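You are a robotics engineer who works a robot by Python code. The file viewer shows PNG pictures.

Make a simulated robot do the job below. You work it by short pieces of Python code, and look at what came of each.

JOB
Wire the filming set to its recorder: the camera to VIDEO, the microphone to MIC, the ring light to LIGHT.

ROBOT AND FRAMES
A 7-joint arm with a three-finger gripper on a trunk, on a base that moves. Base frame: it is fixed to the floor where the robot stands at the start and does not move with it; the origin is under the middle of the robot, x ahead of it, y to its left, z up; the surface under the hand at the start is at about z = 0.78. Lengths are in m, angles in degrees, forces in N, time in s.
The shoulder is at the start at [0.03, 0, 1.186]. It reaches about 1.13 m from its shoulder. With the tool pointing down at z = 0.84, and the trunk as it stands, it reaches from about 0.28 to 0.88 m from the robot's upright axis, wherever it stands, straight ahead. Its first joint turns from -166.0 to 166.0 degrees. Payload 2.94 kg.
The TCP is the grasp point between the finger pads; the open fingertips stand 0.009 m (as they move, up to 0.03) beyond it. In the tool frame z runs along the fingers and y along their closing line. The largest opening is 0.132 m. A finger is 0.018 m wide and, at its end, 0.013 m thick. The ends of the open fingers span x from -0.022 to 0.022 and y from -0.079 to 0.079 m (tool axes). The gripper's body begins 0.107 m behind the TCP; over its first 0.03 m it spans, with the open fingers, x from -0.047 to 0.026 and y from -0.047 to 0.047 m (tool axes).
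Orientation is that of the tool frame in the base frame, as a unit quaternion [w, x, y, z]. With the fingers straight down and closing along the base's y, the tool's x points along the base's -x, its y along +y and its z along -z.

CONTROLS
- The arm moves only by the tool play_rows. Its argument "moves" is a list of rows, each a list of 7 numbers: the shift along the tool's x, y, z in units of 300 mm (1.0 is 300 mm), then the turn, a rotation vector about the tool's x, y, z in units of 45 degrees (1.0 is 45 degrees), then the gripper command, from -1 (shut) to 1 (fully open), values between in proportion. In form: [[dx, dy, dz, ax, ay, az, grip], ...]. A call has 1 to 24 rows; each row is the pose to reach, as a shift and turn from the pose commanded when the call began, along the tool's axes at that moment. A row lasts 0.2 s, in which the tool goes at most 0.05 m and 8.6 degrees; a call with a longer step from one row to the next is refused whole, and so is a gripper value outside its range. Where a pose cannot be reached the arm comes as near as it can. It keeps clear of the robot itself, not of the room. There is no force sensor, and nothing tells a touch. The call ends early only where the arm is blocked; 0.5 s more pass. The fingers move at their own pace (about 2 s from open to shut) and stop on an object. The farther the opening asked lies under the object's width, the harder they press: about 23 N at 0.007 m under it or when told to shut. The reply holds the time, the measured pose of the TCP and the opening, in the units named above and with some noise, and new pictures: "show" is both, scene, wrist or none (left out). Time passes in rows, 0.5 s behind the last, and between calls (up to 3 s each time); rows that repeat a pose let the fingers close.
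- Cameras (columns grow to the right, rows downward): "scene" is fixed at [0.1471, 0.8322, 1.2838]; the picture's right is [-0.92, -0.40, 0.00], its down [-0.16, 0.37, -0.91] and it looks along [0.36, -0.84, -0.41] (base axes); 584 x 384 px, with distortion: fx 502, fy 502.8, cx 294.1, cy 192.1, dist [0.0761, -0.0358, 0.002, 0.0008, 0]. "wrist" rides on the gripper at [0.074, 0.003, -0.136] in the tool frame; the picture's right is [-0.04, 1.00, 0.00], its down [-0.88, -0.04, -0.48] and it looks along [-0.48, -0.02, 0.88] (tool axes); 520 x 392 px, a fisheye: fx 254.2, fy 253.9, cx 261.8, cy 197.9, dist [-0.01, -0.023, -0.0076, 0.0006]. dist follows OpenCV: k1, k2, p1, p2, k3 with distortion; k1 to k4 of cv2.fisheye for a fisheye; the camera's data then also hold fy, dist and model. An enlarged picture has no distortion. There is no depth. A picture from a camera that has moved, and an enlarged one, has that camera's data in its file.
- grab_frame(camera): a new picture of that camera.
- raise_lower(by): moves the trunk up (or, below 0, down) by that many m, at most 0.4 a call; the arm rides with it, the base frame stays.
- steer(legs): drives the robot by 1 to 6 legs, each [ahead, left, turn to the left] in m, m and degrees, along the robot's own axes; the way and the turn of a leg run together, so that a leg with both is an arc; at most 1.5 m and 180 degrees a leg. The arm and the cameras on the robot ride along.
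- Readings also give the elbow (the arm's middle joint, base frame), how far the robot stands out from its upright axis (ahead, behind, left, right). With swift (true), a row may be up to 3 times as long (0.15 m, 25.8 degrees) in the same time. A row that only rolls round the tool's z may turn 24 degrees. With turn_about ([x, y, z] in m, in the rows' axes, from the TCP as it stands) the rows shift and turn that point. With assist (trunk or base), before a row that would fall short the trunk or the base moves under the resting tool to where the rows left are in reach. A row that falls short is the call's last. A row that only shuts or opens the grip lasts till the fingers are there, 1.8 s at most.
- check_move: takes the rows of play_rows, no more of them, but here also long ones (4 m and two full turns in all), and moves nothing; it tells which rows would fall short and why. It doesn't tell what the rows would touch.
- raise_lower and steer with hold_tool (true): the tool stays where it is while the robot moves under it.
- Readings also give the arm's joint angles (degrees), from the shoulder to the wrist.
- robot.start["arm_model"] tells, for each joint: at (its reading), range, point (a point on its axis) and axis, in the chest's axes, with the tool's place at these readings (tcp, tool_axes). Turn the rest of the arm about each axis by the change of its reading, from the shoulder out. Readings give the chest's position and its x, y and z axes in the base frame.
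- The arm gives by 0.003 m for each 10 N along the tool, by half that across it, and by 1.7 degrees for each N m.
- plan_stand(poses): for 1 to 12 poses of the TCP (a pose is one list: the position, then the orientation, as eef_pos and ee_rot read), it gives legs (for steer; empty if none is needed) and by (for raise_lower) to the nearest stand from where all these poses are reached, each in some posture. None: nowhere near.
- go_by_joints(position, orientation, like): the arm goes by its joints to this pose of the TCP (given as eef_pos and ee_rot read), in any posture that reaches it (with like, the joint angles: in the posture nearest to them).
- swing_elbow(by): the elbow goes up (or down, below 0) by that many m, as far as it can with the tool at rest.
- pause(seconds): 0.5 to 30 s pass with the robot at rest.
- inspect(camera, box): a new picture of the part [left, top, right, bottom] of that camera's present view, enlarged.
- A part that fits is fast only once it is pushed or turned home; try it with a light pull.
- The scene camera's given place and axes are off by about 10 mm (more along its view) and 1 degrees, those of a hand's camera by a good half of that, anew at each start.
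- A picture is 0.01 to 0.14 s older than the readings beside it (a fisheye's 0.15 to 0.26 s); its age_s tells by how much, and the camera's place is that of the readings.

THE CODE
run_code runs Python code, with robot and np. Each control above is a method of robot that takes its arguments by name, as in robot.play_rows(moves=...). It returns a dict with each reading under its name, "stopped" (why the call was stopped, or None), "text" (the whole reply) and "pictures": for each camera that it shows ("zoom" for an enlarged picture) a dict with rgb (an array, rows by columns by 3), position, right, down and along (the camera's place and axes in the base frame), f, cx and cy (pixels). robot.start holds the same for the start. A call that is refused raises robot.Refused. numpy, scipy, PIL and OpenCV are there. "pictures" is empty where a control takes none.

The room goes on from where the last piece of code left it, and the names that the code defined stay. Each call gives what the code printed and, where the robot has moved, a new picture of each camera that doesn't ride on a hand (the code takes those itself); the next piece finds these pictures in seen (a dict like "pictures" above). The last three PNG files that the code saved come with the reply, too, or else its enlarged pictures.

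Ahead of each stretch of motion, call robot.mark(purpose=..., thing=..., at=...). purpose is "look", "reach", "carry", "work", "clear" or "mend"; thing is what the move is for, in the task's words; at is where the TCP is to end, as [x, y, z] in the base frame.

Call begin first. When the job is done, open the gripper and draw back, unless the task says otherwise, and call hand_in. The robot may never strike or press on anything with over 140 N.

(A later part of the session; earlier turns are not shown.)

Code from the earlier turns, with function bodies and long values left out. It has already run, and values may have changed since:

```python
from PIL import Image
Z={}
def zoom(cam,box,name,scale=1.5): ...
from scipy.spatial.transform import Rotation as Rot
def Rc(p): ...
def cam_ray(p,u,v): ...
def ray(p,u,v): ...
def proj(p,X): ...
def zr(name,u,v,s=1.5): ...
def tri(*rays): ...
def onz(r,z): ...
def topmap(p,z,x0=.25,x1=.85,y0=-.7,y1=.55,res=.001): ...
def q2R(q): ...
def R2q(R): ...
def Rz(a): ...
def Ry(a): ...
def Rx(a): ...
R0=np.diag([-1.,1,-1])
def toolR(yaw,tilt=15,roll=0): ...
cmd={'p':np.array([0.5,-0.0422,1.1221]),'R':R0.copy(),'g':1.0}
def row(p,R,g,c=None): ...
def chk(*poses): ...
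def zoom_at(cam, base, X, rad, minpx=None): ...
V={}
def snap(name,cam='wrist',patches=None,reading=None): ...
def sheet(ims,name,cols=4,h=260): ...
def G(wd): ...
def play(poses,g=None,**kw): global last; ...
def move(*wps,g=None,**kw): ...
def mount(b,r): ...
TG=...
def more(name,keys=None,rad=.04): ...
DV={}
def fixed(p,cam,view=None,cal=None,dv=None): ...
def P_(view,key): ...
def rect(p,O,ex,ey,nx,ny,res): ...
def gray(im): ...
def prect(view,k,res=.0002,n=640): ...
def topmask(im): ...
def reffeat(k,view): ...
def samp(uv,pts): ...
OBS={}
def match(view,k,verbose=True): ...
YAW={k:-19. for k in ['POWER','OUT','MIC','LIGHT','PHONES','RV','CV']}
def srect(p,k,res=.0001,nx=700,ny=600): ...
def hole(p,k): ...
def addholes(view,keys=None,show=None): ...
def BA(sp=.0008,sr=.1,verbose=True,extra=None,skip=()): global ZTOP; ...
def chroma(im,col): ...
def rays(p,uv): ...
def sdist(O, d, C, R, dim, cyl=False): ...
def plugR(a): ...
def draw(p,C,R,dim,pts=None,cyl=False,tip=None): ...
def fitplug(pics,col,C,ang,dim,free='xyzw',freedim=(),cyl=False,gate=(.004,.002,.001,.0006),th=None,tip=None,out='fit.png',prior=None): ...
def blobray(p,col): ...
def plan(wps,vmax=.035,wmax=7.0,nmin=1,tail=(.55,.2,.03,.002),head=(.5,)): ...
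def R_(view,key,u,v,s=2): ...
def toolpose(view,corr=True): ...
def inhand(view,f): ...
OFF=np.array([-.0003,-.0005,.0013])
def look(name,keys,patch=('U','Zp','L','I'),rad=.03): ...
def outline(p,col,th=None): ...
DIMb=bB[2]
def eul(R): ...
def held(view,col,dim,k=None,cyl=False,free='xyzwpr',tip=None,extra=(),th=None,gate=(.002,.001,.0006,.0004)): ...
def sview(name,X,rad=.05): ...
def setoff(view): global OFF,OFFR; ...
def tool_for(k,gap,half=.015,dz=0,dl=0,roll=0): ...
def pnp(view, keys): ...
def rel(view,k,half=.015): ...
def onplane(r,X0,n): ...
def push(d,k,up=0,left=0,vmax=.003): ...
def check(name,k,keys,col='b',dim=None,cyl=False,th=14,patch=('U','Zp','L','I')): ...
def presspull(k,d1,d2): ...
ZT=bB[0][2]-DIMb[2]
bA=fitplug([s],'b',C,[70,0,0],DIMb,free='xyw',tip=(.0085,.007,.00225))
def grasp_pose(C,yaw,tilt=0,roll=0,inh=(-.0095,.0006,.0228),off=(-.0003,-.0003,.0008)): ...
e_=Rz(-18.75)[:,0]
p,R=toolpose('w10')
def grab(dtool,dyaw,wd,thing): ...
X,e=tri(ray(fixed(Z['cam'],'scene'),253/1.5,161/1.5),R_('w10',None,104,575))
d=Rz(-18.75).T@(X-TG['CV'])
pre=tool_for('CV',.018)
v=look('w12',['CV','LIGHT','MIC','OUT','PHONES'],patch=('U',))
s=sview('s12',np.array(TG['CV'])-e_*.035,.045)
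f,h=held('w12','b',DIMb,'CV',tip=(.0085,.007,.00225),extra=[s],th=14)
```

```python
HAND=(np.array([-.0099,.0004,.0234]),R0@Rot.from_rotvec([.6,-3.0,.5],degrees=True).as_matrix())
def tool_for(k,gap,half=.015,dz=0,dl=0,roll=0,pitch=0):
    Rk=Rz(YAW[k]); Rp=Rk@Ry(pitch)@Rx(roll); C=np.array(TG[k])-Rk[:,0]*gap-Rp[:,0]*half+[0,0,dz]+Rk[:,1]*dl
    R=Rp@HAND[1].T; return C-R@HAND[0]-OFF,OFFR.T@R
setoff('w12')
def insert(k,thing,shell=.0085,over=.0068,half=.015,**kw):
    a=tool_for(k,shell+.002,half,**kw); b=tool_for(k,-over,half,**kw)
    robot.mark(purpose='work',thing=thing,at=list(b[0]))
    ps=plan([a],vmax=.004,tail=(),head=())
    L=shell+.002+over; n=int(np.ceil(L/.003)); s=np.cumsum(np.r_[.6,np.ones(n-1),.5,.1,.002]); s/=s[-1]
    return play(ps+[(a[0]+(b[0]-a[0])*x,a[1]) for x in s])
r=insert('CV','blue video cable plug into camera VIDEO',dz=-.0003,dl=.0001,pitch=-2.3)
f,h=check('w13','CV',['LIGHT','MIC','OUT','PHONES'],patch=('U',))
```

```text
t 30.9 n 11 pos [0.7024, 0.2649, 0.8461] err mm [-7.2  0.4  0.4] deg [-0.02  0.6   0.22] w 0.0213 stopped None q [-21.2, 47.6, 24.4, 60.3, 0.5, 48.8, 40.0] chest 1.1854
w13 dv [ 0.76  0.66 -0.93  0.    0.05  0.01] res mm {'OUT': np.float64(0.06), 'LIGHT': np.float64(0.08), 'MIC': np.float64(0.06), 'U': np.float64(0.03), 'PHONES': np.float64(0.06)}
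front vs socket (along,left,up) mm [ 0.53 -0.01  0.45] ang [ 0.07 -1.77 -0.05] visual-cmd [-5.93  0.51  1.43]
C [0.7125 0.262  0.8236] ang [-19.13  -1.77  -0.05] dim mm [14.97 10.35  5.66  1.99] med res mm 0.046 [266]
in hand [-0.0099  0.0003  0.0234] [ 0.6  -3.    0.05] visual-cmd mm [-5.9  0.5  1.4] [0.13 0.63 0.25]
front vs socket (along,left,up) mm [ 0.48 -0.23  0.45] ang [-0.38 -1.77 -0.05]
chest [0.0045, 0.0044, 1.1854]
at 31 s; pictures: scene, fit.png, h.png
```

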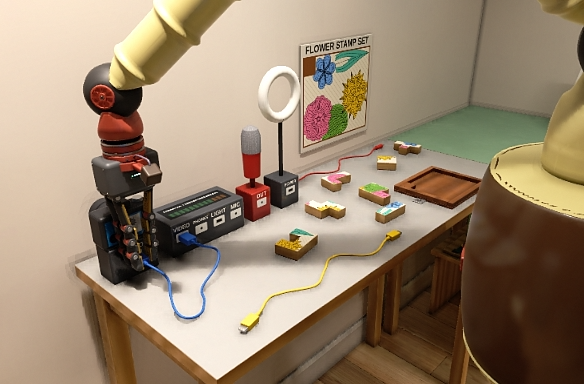

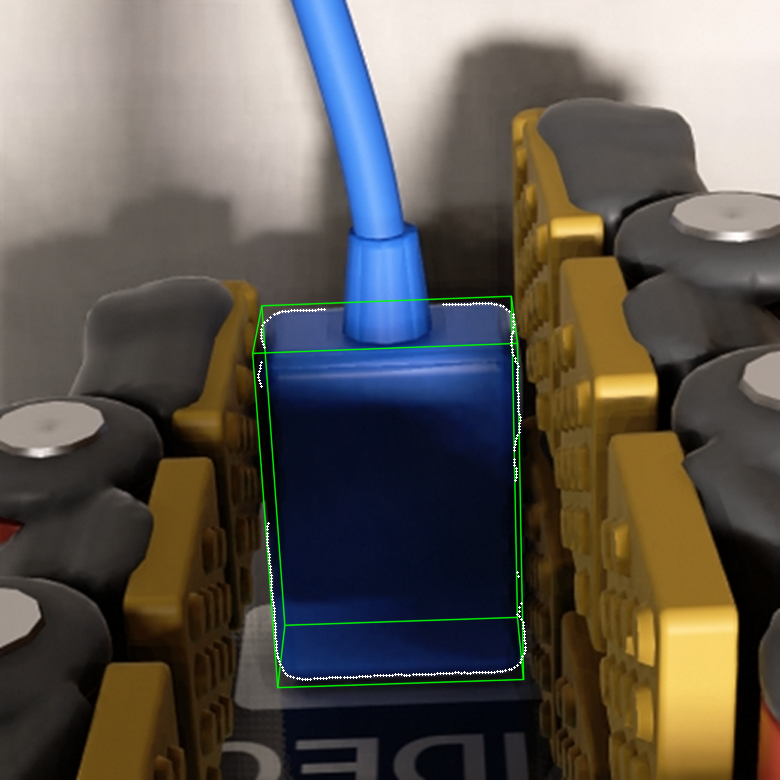

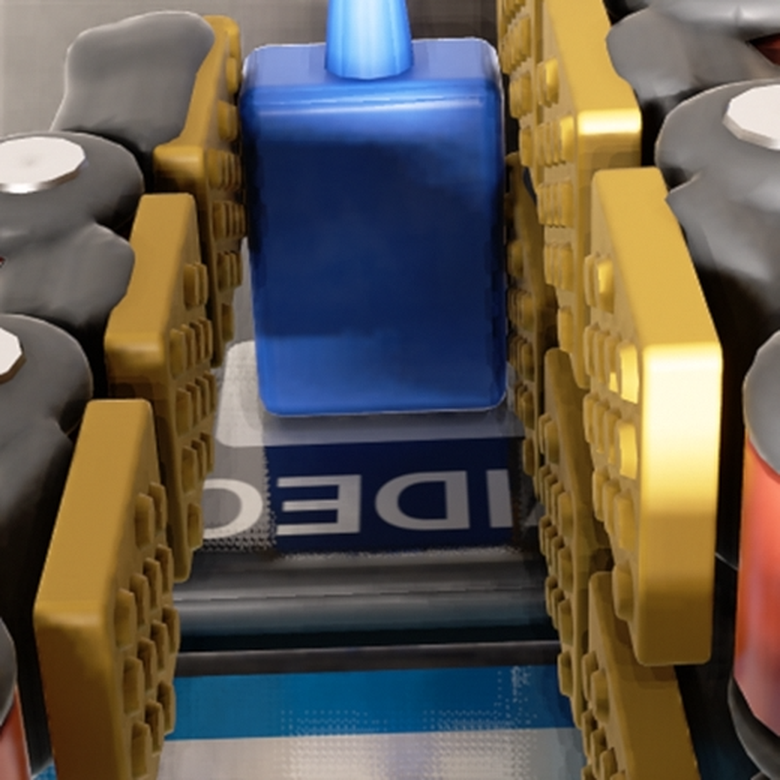

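```python
robot.mark(purpose='work',thing='blue video cable plug in camera: light pull',at=list(cmd['p']-e_*.0085))
r=presspull('CV',0,.0085)
f,h=check('w14','CV',['LIGHT','MIC','OUT','PHONES'],patch=('U',))
pics=[P_(v,'yB') for v in ['w1','w2','w3','s0']]
C,_=tri(*[blobray(p,'y') for p in pics[:3]]); print(C,_)
yB=fitplug(pics,'y',C,[-110,0,0],[.014,.009,.0057,.002],freedim=(0,1,2,3),tip=(.008,.006,.00225)); DIMy=yB[2]
zoom('scene',[150,200,420,378],'s',2);
```

```text
t 32.0 n 5 pos [0.702, 0.2649, 0.8457] err mm [ 0.4 -2.3 -0. ] deg [ 0.06 -0.34  0.22] w 0.0213 stopped None q [-21.6, 46.2, 25.2, 61.6, -0.3, 47.0, 40.9] chest 1.1851
w14 dv [ 2.53 -0.66  1.18 -0.01  0.22  0.09] res mm {'OUT': np.float64(0.04), 'LIGHT': np.float64(0.06), 'MIC': np.float64(0.06), 'U': np.float64(0.03), 'PHONES': np.float64(0.04)}
front vs socket (along,left,up) mm [ 0.48 -0.06  0.25] ang [ 0.07 -2.49  0.04] visual-cmd [ 1.77 -2.2   0.93]
C [0.7125 0.2619 0.8232] ang [-18.93  -2.49   0.04] dim mm [14.97 10.35  5.66  1.99] med res mm 0.049 [258]
in hand [-0.0098  0.0003  0.0234] [ 0.6  -3.    0.26] visual-cmd mm [ 1.8 -2.2  0.9] [-0.02 -0.08  0.25]
front vs socket (along,left,up) mm [ 0.43 -0.25  0.25] ang [-0.18 -2.49  0.04]
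chest [0.0093, 0.0035, 1.1851]
[ 0.3459 -0.0597  0.7963] [0.0003, 0.0002, 0.0005]
C [ 0.3448 -0.0623  0.7903] ang [-109.88    0.      0.  ] dim mm [14.16  8.35  5.45  2.09] med res mm 0.048 [172, 237, 240, 140]
at 32 s; pictures: scene, h.png, fit.png, s.png
```

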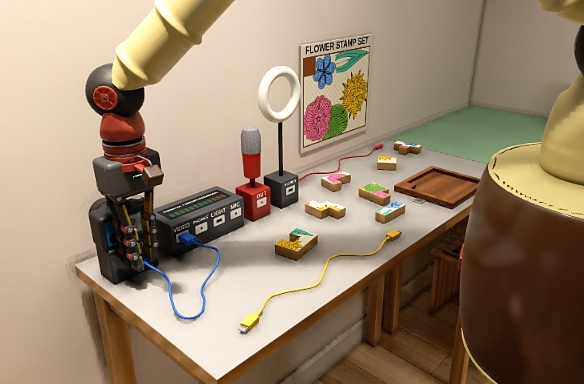

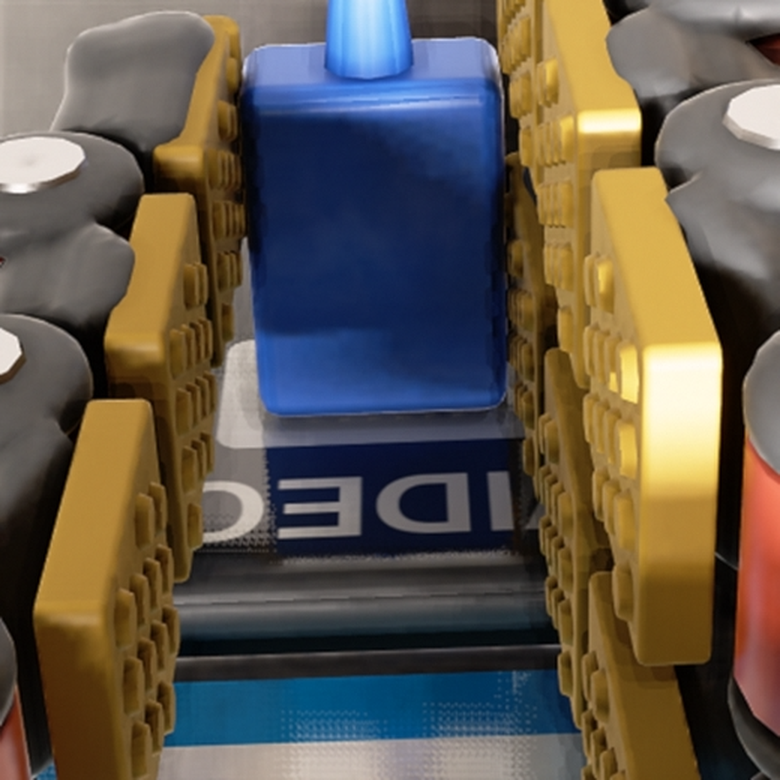

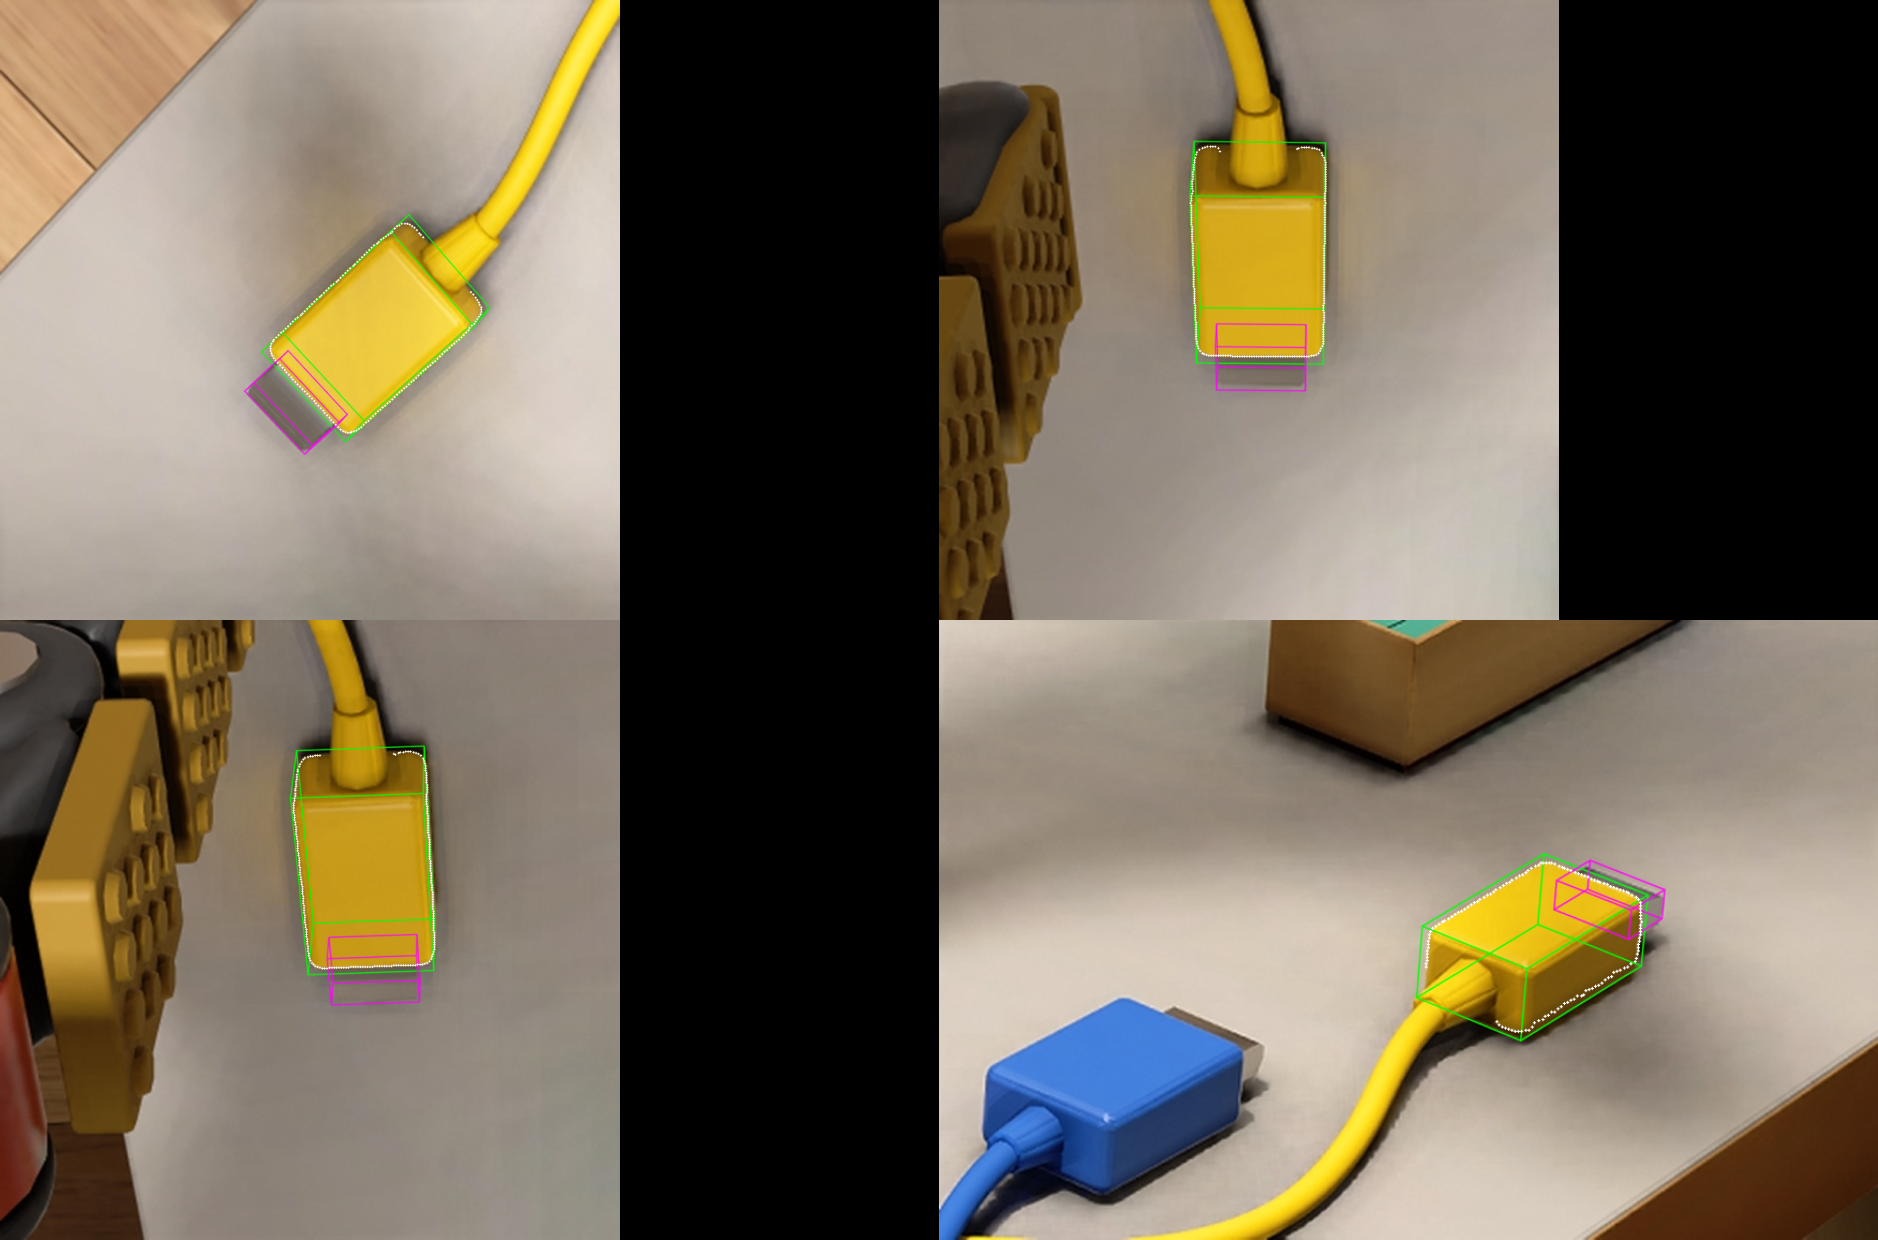

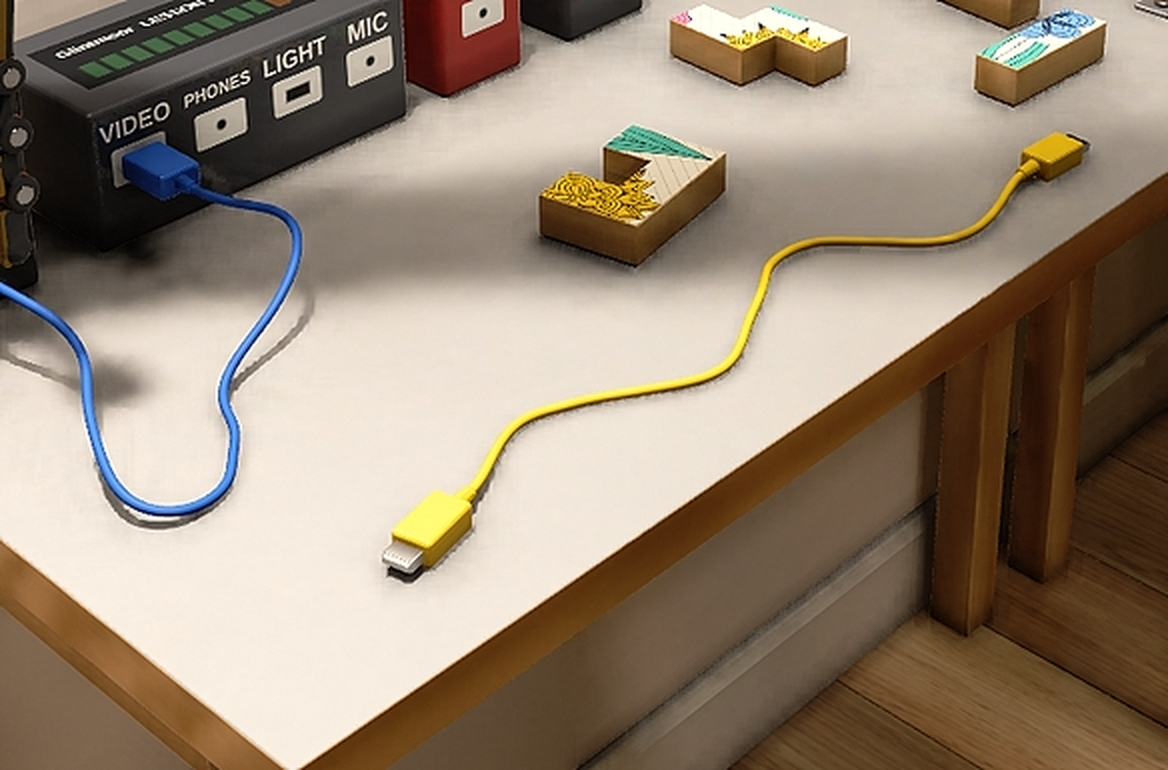

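```python
s=sview('s14',[.468,.29,.79],.04)
C=onz(blobray(s,'y'),yB[0][2]); yA=fitplug([s],'y',C,[85,0,0],DIMy,free='xyw',out=None)
s=sview('s14b',yB[0],.04); yB2=fitplug([s],'y',yB[0],yB[1],DIMy,free='xyw',out=None)
Rk=Rz(-18.75)
zs=zoom('scene',[215,55,335,215],'tall',2)
V['s14']['z']['tall']=zs
# red plug A from earlier views
pics=[P_('w1','rA'),fixed(Z['redw'],'wrist','w0')]
C,_=tri(*[blobray(p,'r') for p in pics]); print(C,_)
rA=fitplug(pics,'r',[C[0],C[1],ZT+.005],[70,0,0],[.013,.005,.005,.0015],freedim=(0,1),cyl=True,tip=(.014,.00175,.00175))
```

```text
C [0.4761 0.2951 0.7903] ang [84.31  0.    0.  ] dim mm [14.16  8.35  5.45  2.09] med res mm 0.039 [79]
C [ 0.3447 -0.0633  0.7903] ang [-111.86    0.      0.  ] dim mm [14.16  8.35  5.45  2.09] med res mm 0.043 [132]
[ 0.6473 -0.2316  0.7898] [0.0001, 0.0001]
C [ 0.6483 -0.2301  0.7893] ang [71.14  0.    0.  ] dim mm [14.37  5.76  5.    1.5 ] med res mm 0.037 [106, 66]
at 32 s; pictures: tall.png, fit.png
```

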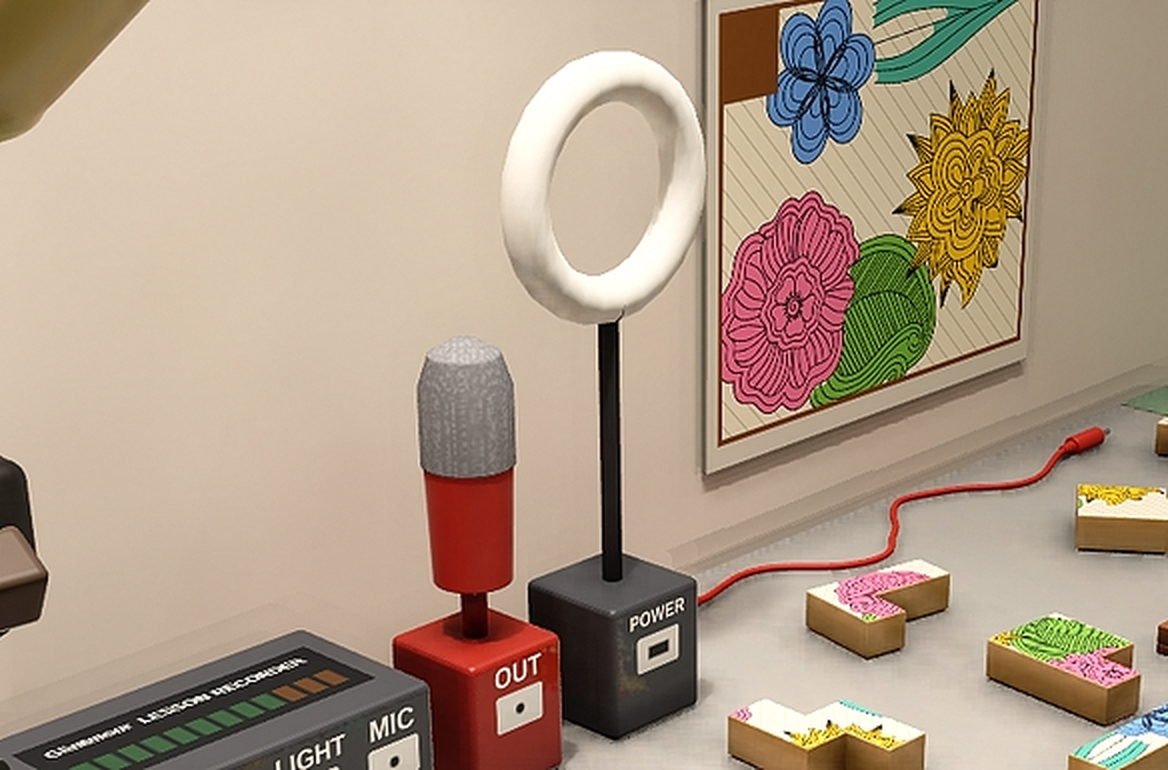

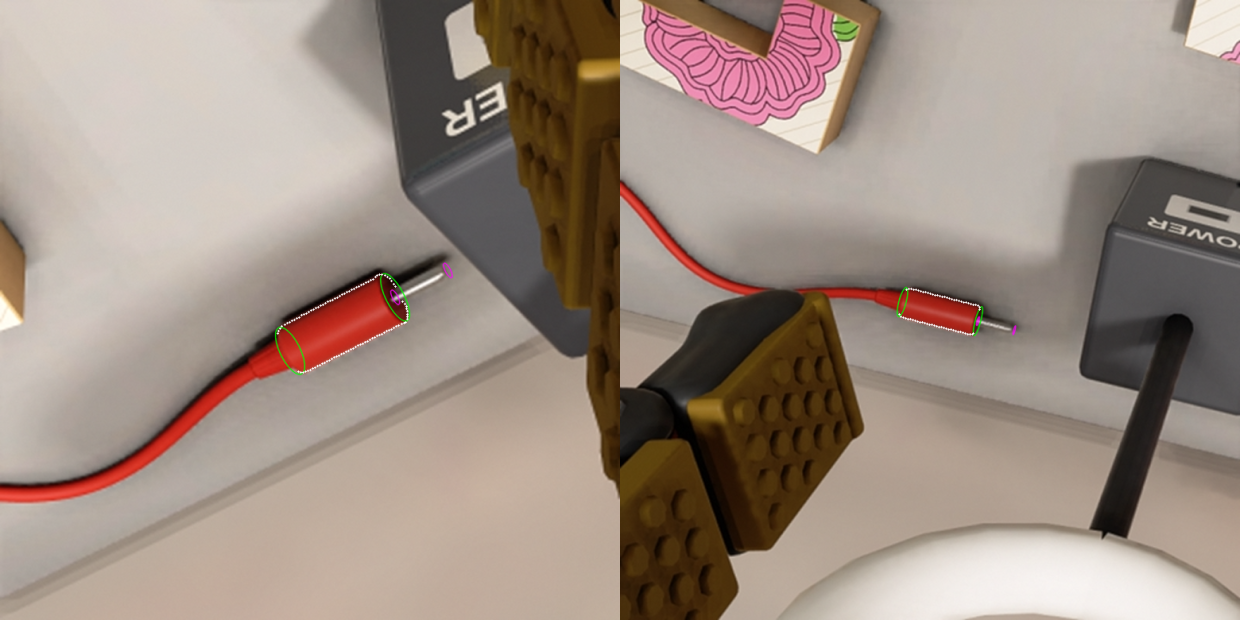

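```python
def T_(X,k='POWER'): d=Rk.T@(np.array(X)-TG[k]); return np.r_[d[:2],X[2]-ZT].round(4)
wd=lambda u,v: ray(fixed(Z['w_dev'],'wrist','w0'),(u+.5)/1.5-.5,(v+.5)/1.5-.5)
st=lambda u,v: R_('s14','tall',u,v)
wb=lambda u,v: R_('w0',None,u,v)
X,e=tri(st(612,576),wd(116,329)); print('pole base',T_(X),e); pole=X
X,e=tri(st(465,345),wd(292,530)); print('mic top',T_(X,'OUT'),e); mic=X
X,e=tri(st(603,187),wb(392,522)); print('ring centre',T_(X),e)
for n,uv in [('ring bottom',(609,322)),('ring top',(612,52)),('ring left',(502,205)),('ring right',(705,172)),('tube in',(548,205))]: print(n,T_(onplane(st(*uv),pole,e_)))
n_=st(467,430)[1]*[1,1,0]
print('mic dia',np.linalg.norm(onplane(st(417,420),mic,n_)-onplane(st(515,420),mic,n_)))
print('table back edge',[T_(onz(ray(fixed(Z['redw'],'wrist','w0'),u/1.5,v/1.5),ZT)) for u,v in [(320,468),(560,530),(20,395)]])
print('back edge w1',[T_(onz(ray(P_('w1','rA'),u*520/620,v*520/620),ZT)) for u,v in [(10,595),(520,345)]])
print('red A',T_(rA[0]))
wallguess=np.array(TG['POWER'])+e_*.125
zz=zoom('scene',[290,20,380,170],'poster',1)
X,e=tri(st(707,474),wb(81,358)); print('poster?',T_(X),e)
X,e=tri(st(1024,357),wb(81,358)); print('poster far low corner',T_(X),e)
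X,e=tri(st(707,474),R_('w1',None,535,578)); print('poster near low corner',T_(X),e)
```

```text
pole base [0.0299 0.0005 0.0685] [0.0003, 0.0003]
mic top [0.0262 0.0001 0.2026] [0.001, 0.001]
ring centre [ 0.0321 -0.      0.2551] [0.0004, 0.0004]
ring bottom [0.0299 0.0001 0.1936]
ring top [ 0.0299 -0.0044  0.3145]
ring left [0.0299 0.0636 0.2587]
ring right [ 0.0299 -0.0643  0.2518]
tube in [0.0299 0.0365 0.254 ]
mic dia 0.04248674365307649
table back edge [array([ 0.1197, -0.1145,  0.    ]), array([ 0.1211, -0.0381,  0.    ]), array([ 0.1197, -0.2058,  0.    ])]
back edge w1 [array([ 0.1188, -0.2185,  0.    ]), array([ 0.1188, -0.0661,  0.    ])]
red A [ 0.0827 -0.0917  0.0048]
poster? [ 0.1706 -0.3592  0.0428] [0.1072, 0.1072]
poster far low corner [ 0.1437 -0.488   0.0446] [0.001, 0.001]
poster near low corner [ 0.1228 -0.1692  0.0519] [0.0024, 0.0024]
at 32 s; pictures: poster.png
```

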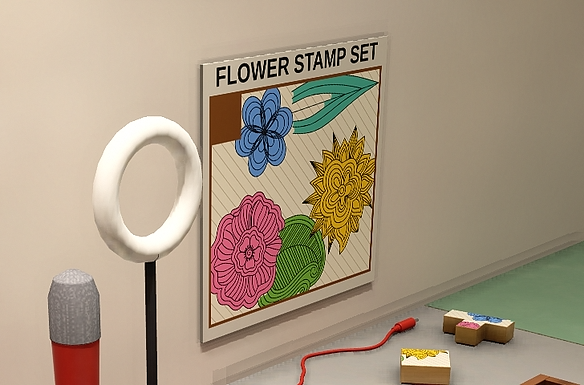

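```python
def grasp2(C,yaw,tilt,half,clear=.0012,margin=.0012,roll=0):
    th=np.radians(tilt); fw=max(.022*np.cos(th)+.0262*np.sin(th)+margin,.024*np.cos(th)-.005*np.sin(th)+.0008)
    hz=clear+max(.0272*np.cos(th)+.009*np.sin(th),.026*np.cos(th)+.022*np.sin(th))
    Rp=Rz(yaw); d=np.array([half-fw,-.0005,hz-.0057])
    return np.array(C)+Rp@Rx(roll)@d,toolR(yaw,tilt,roll)   # visual frame
OFF0=np.array([-.0008,-.0006,.0008])
gp=grasp2(yA[0],yA[1][0],4,DIMy[0]); hov=(gp[0]-OFF0+[0,0,.035],gp[1])
robot.mark(purpose='clear',thing='blue video cable plug in camera',at=list(cmd['p']-e_*.016+[0,0,.028]))
r=play([(cmd['p']+e_*.001,cmd['R'])],g=G(.033))
robot.mark(purpose='reach',thing='yellow light cable plug',at=list(gp[0]))
r=move((cmd['p']-e_*.016+[0,0,.028],toolR(-18.5,0)),([.60,.285,.895],toolR(15,2)),([.50,.288,.875],toolR(68,4)),hov,vmax=.032)
TG['yA']=list(yA[0])
v=look('w15',['yA','CV','RV','PHONES','LIGHT'],patch=('U',)); addholes('w15',['PHONES','LIGHT']); pnp('w15',None) if any(o[0]=='w15' for o in OBS) else None
Image.fromarray(v['base']['rgb']).resize((1040,784),Image.LANCZOS).save('w.png')
p,R=toolpose('w15'); print(p-cmd['p'])
f=fitplug([P_('w15','yA')],'y',yA[0],yA[1],DIMy,free='xyzw'); print(R.T@(f[0]-p), eul(R@R0))
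```

```text
t 33.2 n 1 pos [0.7023, 0.2668, 0.8475] err mm [-0.2 -0.1  1.8] deg [ 0.02  0.13 -0.01] w 0.0335 stopped None q [-21.6, 46.6, 25.0, 61.3, 0.1, 47.6, 40.9] chest 1.1846
t 37.2 n 20 pos [0.4746, 0.2838, 0.8497] err mm [-1.7 -1.1  2. ] deg [-0.27  0.05 -0.15] w 0.0335 stopped None q [-30.9, 19.2, 41.5, 92.6, 7.4, 24.4, -59.9] chest 1.1849
[-0.0022 -0.0005  0.0012]
C [0.4736 0.2947 0.7908] ang [84.57  0.    0.  ] dim mm [14.16  8.35  5.45  2.09] med res mm 0.026 [325]
[-0.0065  0.0015  0.0586] [84.0949 -3.6432  0.0646]
at 37 s; pictures: scene, w.png, fit.png
```

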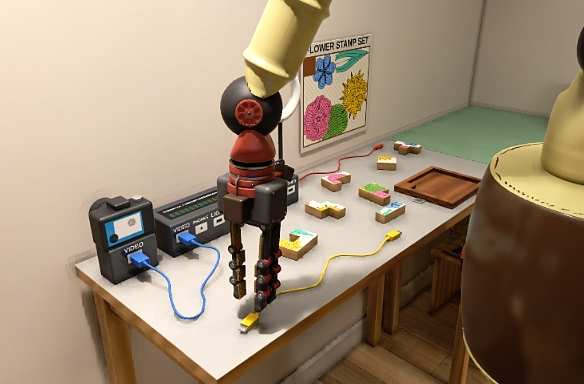

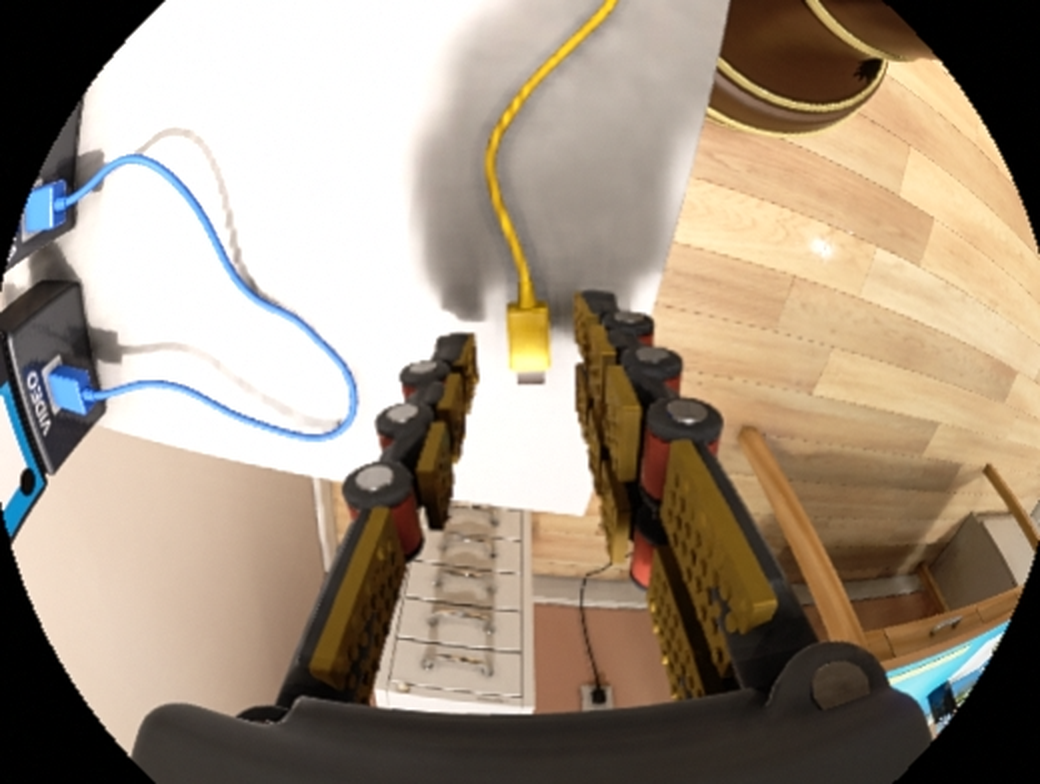

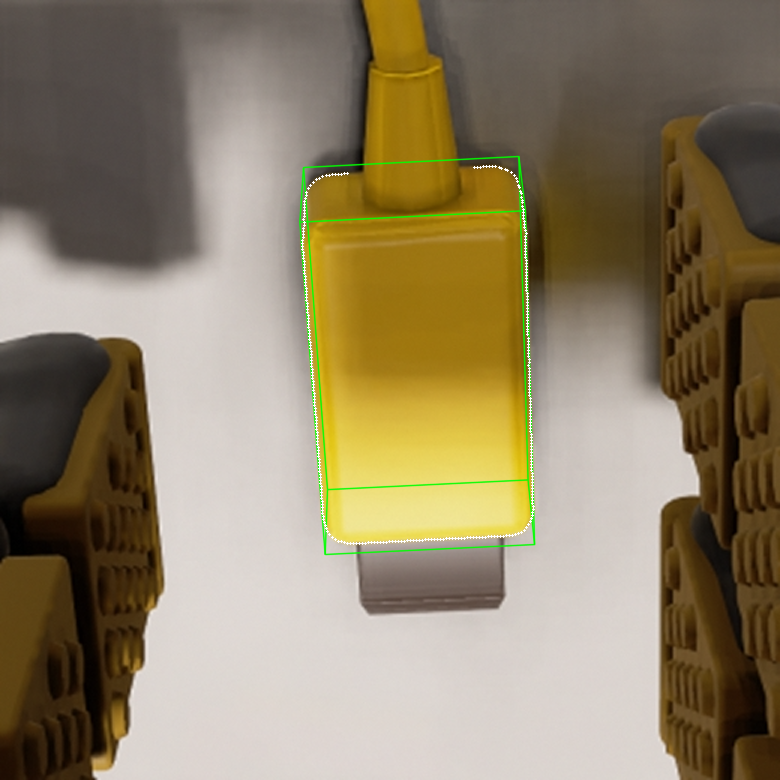

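```python
def grab2(view,f,tilt,wd,thing,roll=0,**kw):
    p,R=toolpose(view); gp=grasp2(f[0],f[1][0],tilt,f[2][0],roll=roll,**kw)
    pg=cmd['p']+gp[0]-p; Rg=gp[1]@R.T@cmd['R']; print('shift',(gp[0]-p).round(4))
    global HAND
    HAND=(gp[1].T@(f[0]-gp[0]),gp[1].T@Rz(f[1][0])@Rx(roll)); print('expected in hand',HAND[0])
    robot.mark(purpose='reach',thing=thing,at=list(pg))
    ps=plan([(pg,Rg)],vmax=.02,tail=(.55,.2,.03))
    return play(ps+[ps[-1]],g=[cmd['g']]*len(ps)+[G(wd)])
r=grab2('w15',f,4,.008,'yellow light cable plug')
v=look('w16',['CV'],patch=()); DV['w16']=np.zeros(6)
s=sview('s16',yA[0],.04)
f,h=held('w16','y',DIMy,tip=(.0085,.006,.00225),th=90)
Image.fromarray(s['rgb']).resize((1168,770),Image.LANCZOS).save('s.png')
```

```text
shift [-0.001  -0.0005 -0.0348]
expected in hand [-0.0092  0.0005  0.024 ]
t 39.2 n 6 pos [0.4751, 0.2823, 0.8137] err mm [-0.2 -2.1  0.8] deg [-0.05  0.03 -0.14] w 0.0171 stopped None q [-30.7, 22.3, 43.4, 90.8, 9.8, 21.0, -63.0] chest 1.1849
C [0.474  0.293  0.7923] ang [83.89  0.43 -0.39] dim mm [14.16  8.35  5.45  2.09] med res mm 0.023 [290]
in hand [-0.0089  0.0005  0.0228] [-0.41  4.66 -0.72] visual-cmd mm [-1.9 -1.9  1.5] [-0.12  0.07 -0.16]
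at 39 s; pictures: scene, fit.png, s.png
```

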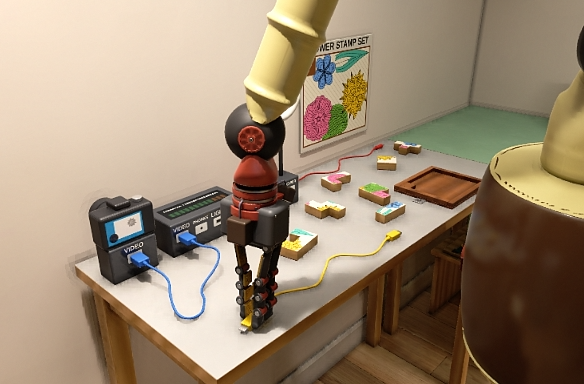

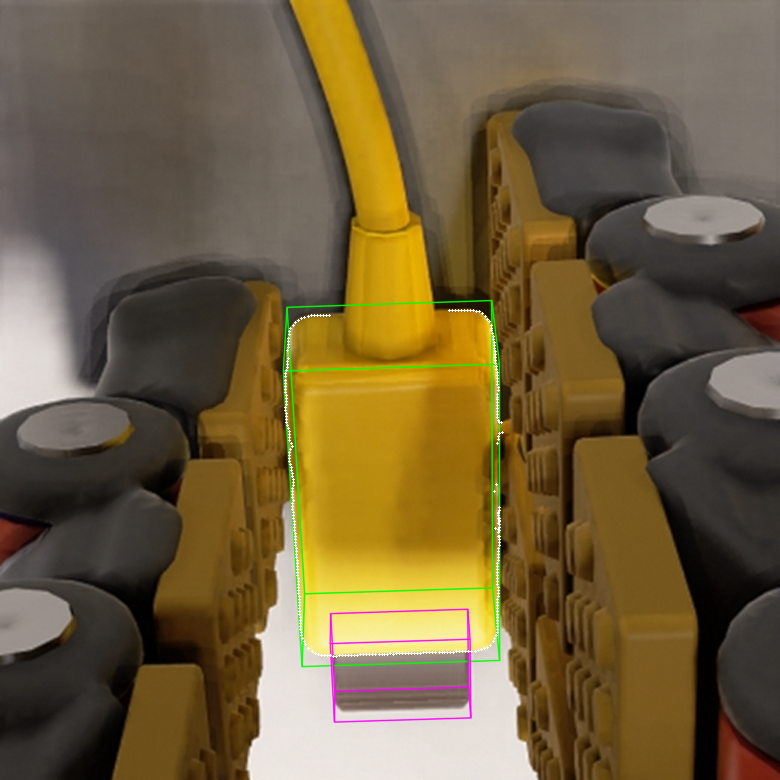

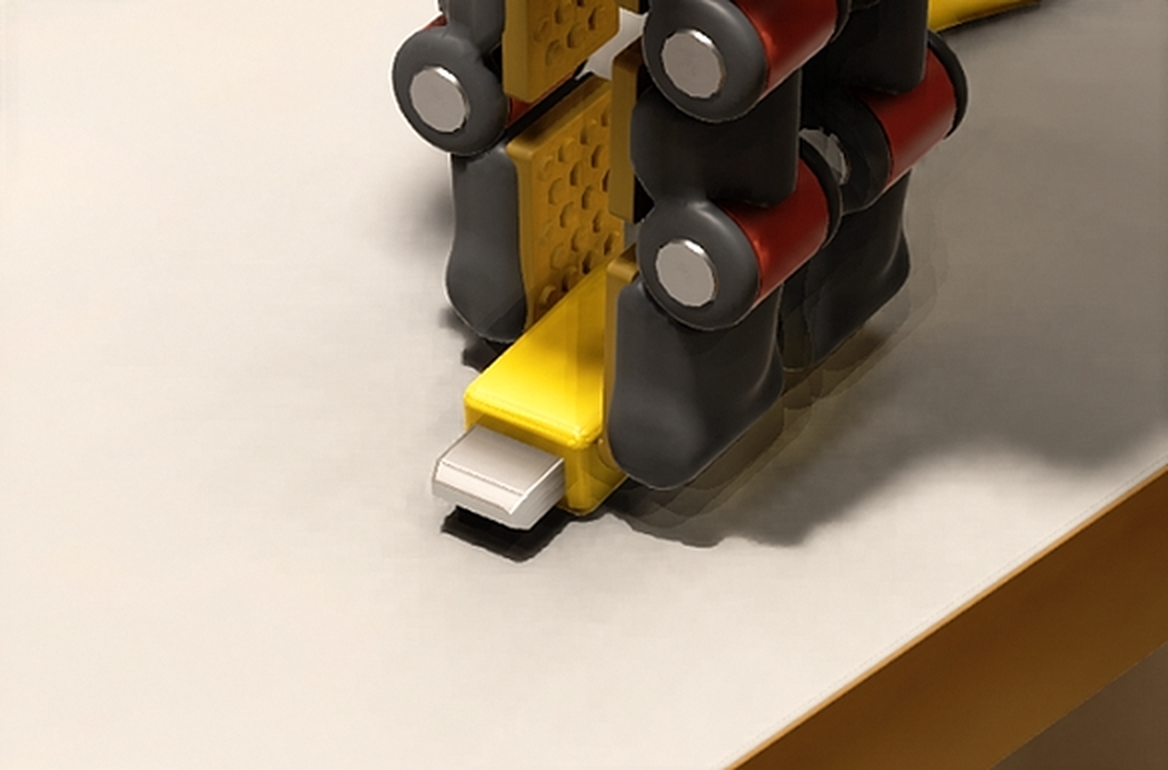

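```python
HAND=(np.array([-.0090,.0005,.0232]),R0@Rot.from_rotvec([-.3,4.4,-.7],degrees=True).as_matrix())
setoff('w6')
pre=tool_for('LIGHT',.018,DIMy[0])
robot.mark(purpose='carry',thing='yellow light cable plug to recorder LIGHT',at=list(pre[0]))
r=move((cmd['p']+[-.002,-.015,.04],toolR(80,4)),([.49,.17,.945],toolR(35,4)),([.55,.115,.935],toolR(-5,4)),(pre[0]-e_*.022+[0,0,.022],toolR(-18,4)),pre,vmax=.032)
v=look('w17',['LIGHT','MIC','OUT','PHONES','POWER'],patch=('U','Zp')); addholes('w17'); pnp('w17',None); rel('w17','LIGHT',DIMy[0])
s=sview('s17',np.array(TG['LIGHT'])-e_*.035,.045)
f,h=held('w17','y',DIMy,'LIGHT',tip=(.0085,.006,.00225),th=70)
Image.fromarray(v['base']['rgb']).resize((1040,784),Image.LANCZOS).save('w.png')
sheet([V['w16']['z']['h']['rgb'],V['w17']['z']['h']['rgb'],s['rgb']],'a.png',cols=2,h=620)
```

```text
t 43.5 n 21 pos [0.6236, 0.0919, 0.8475] err mm [-2.5 -1.8  1.9] deg [ 0.05  0.09 -0.02] w 0.0171 stopped None q [-9.5, 27.0, 36.9, 84.1, -3.4, 27.4, 30.2] chest 1.1861
w17 POWER [379.  319.1] [-5.2 -3.5] [141.  62.] [285. 183.] 0.3
w17 OUT [369.4 313.6] [-1.8 -3.8] [52. 51.] [181. 281.] 90.0
w17 LIGHT [360.9 308.2] [12.8 -3.2] [136.  59.] [184. 263.] 90.0
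w17 dv [ 1.2   1.09  0.16 -0.15  0.1   0.11] res mm {'LIGHT': np.float64(0.07), 'Zp': np.float64(0.14), 'U': np.float64(0.06), 'POWER': np.float64(0.01), 'OUT': np.float64(0.05)}
front vs socket (along,left,up) mm [-19.37   0.03   1.13] ang [ 0.35 -0.04  0.05] visual-cmd [-2.02  0.02  1.43]
C [0.6352 0.0907 0.8234] ang [-18.04  -2.7    0.17] dim mm [14.16  8.35  5.45  2.09] med res mm 0.017 [152]
in hand [-0.0096  0.0004  0.0245] [-0.18  1.74 -0.33] visual-cmd mm [-2.   0.   1.4] [-0.18  0.28  0.12]
front vs socket (along,left,up) mm [-18.64   0.04   0.53] ang [ 0.71 -2.7   0.17]
at 44 s; pictures: scene, fit.png, w.png, a.png
```

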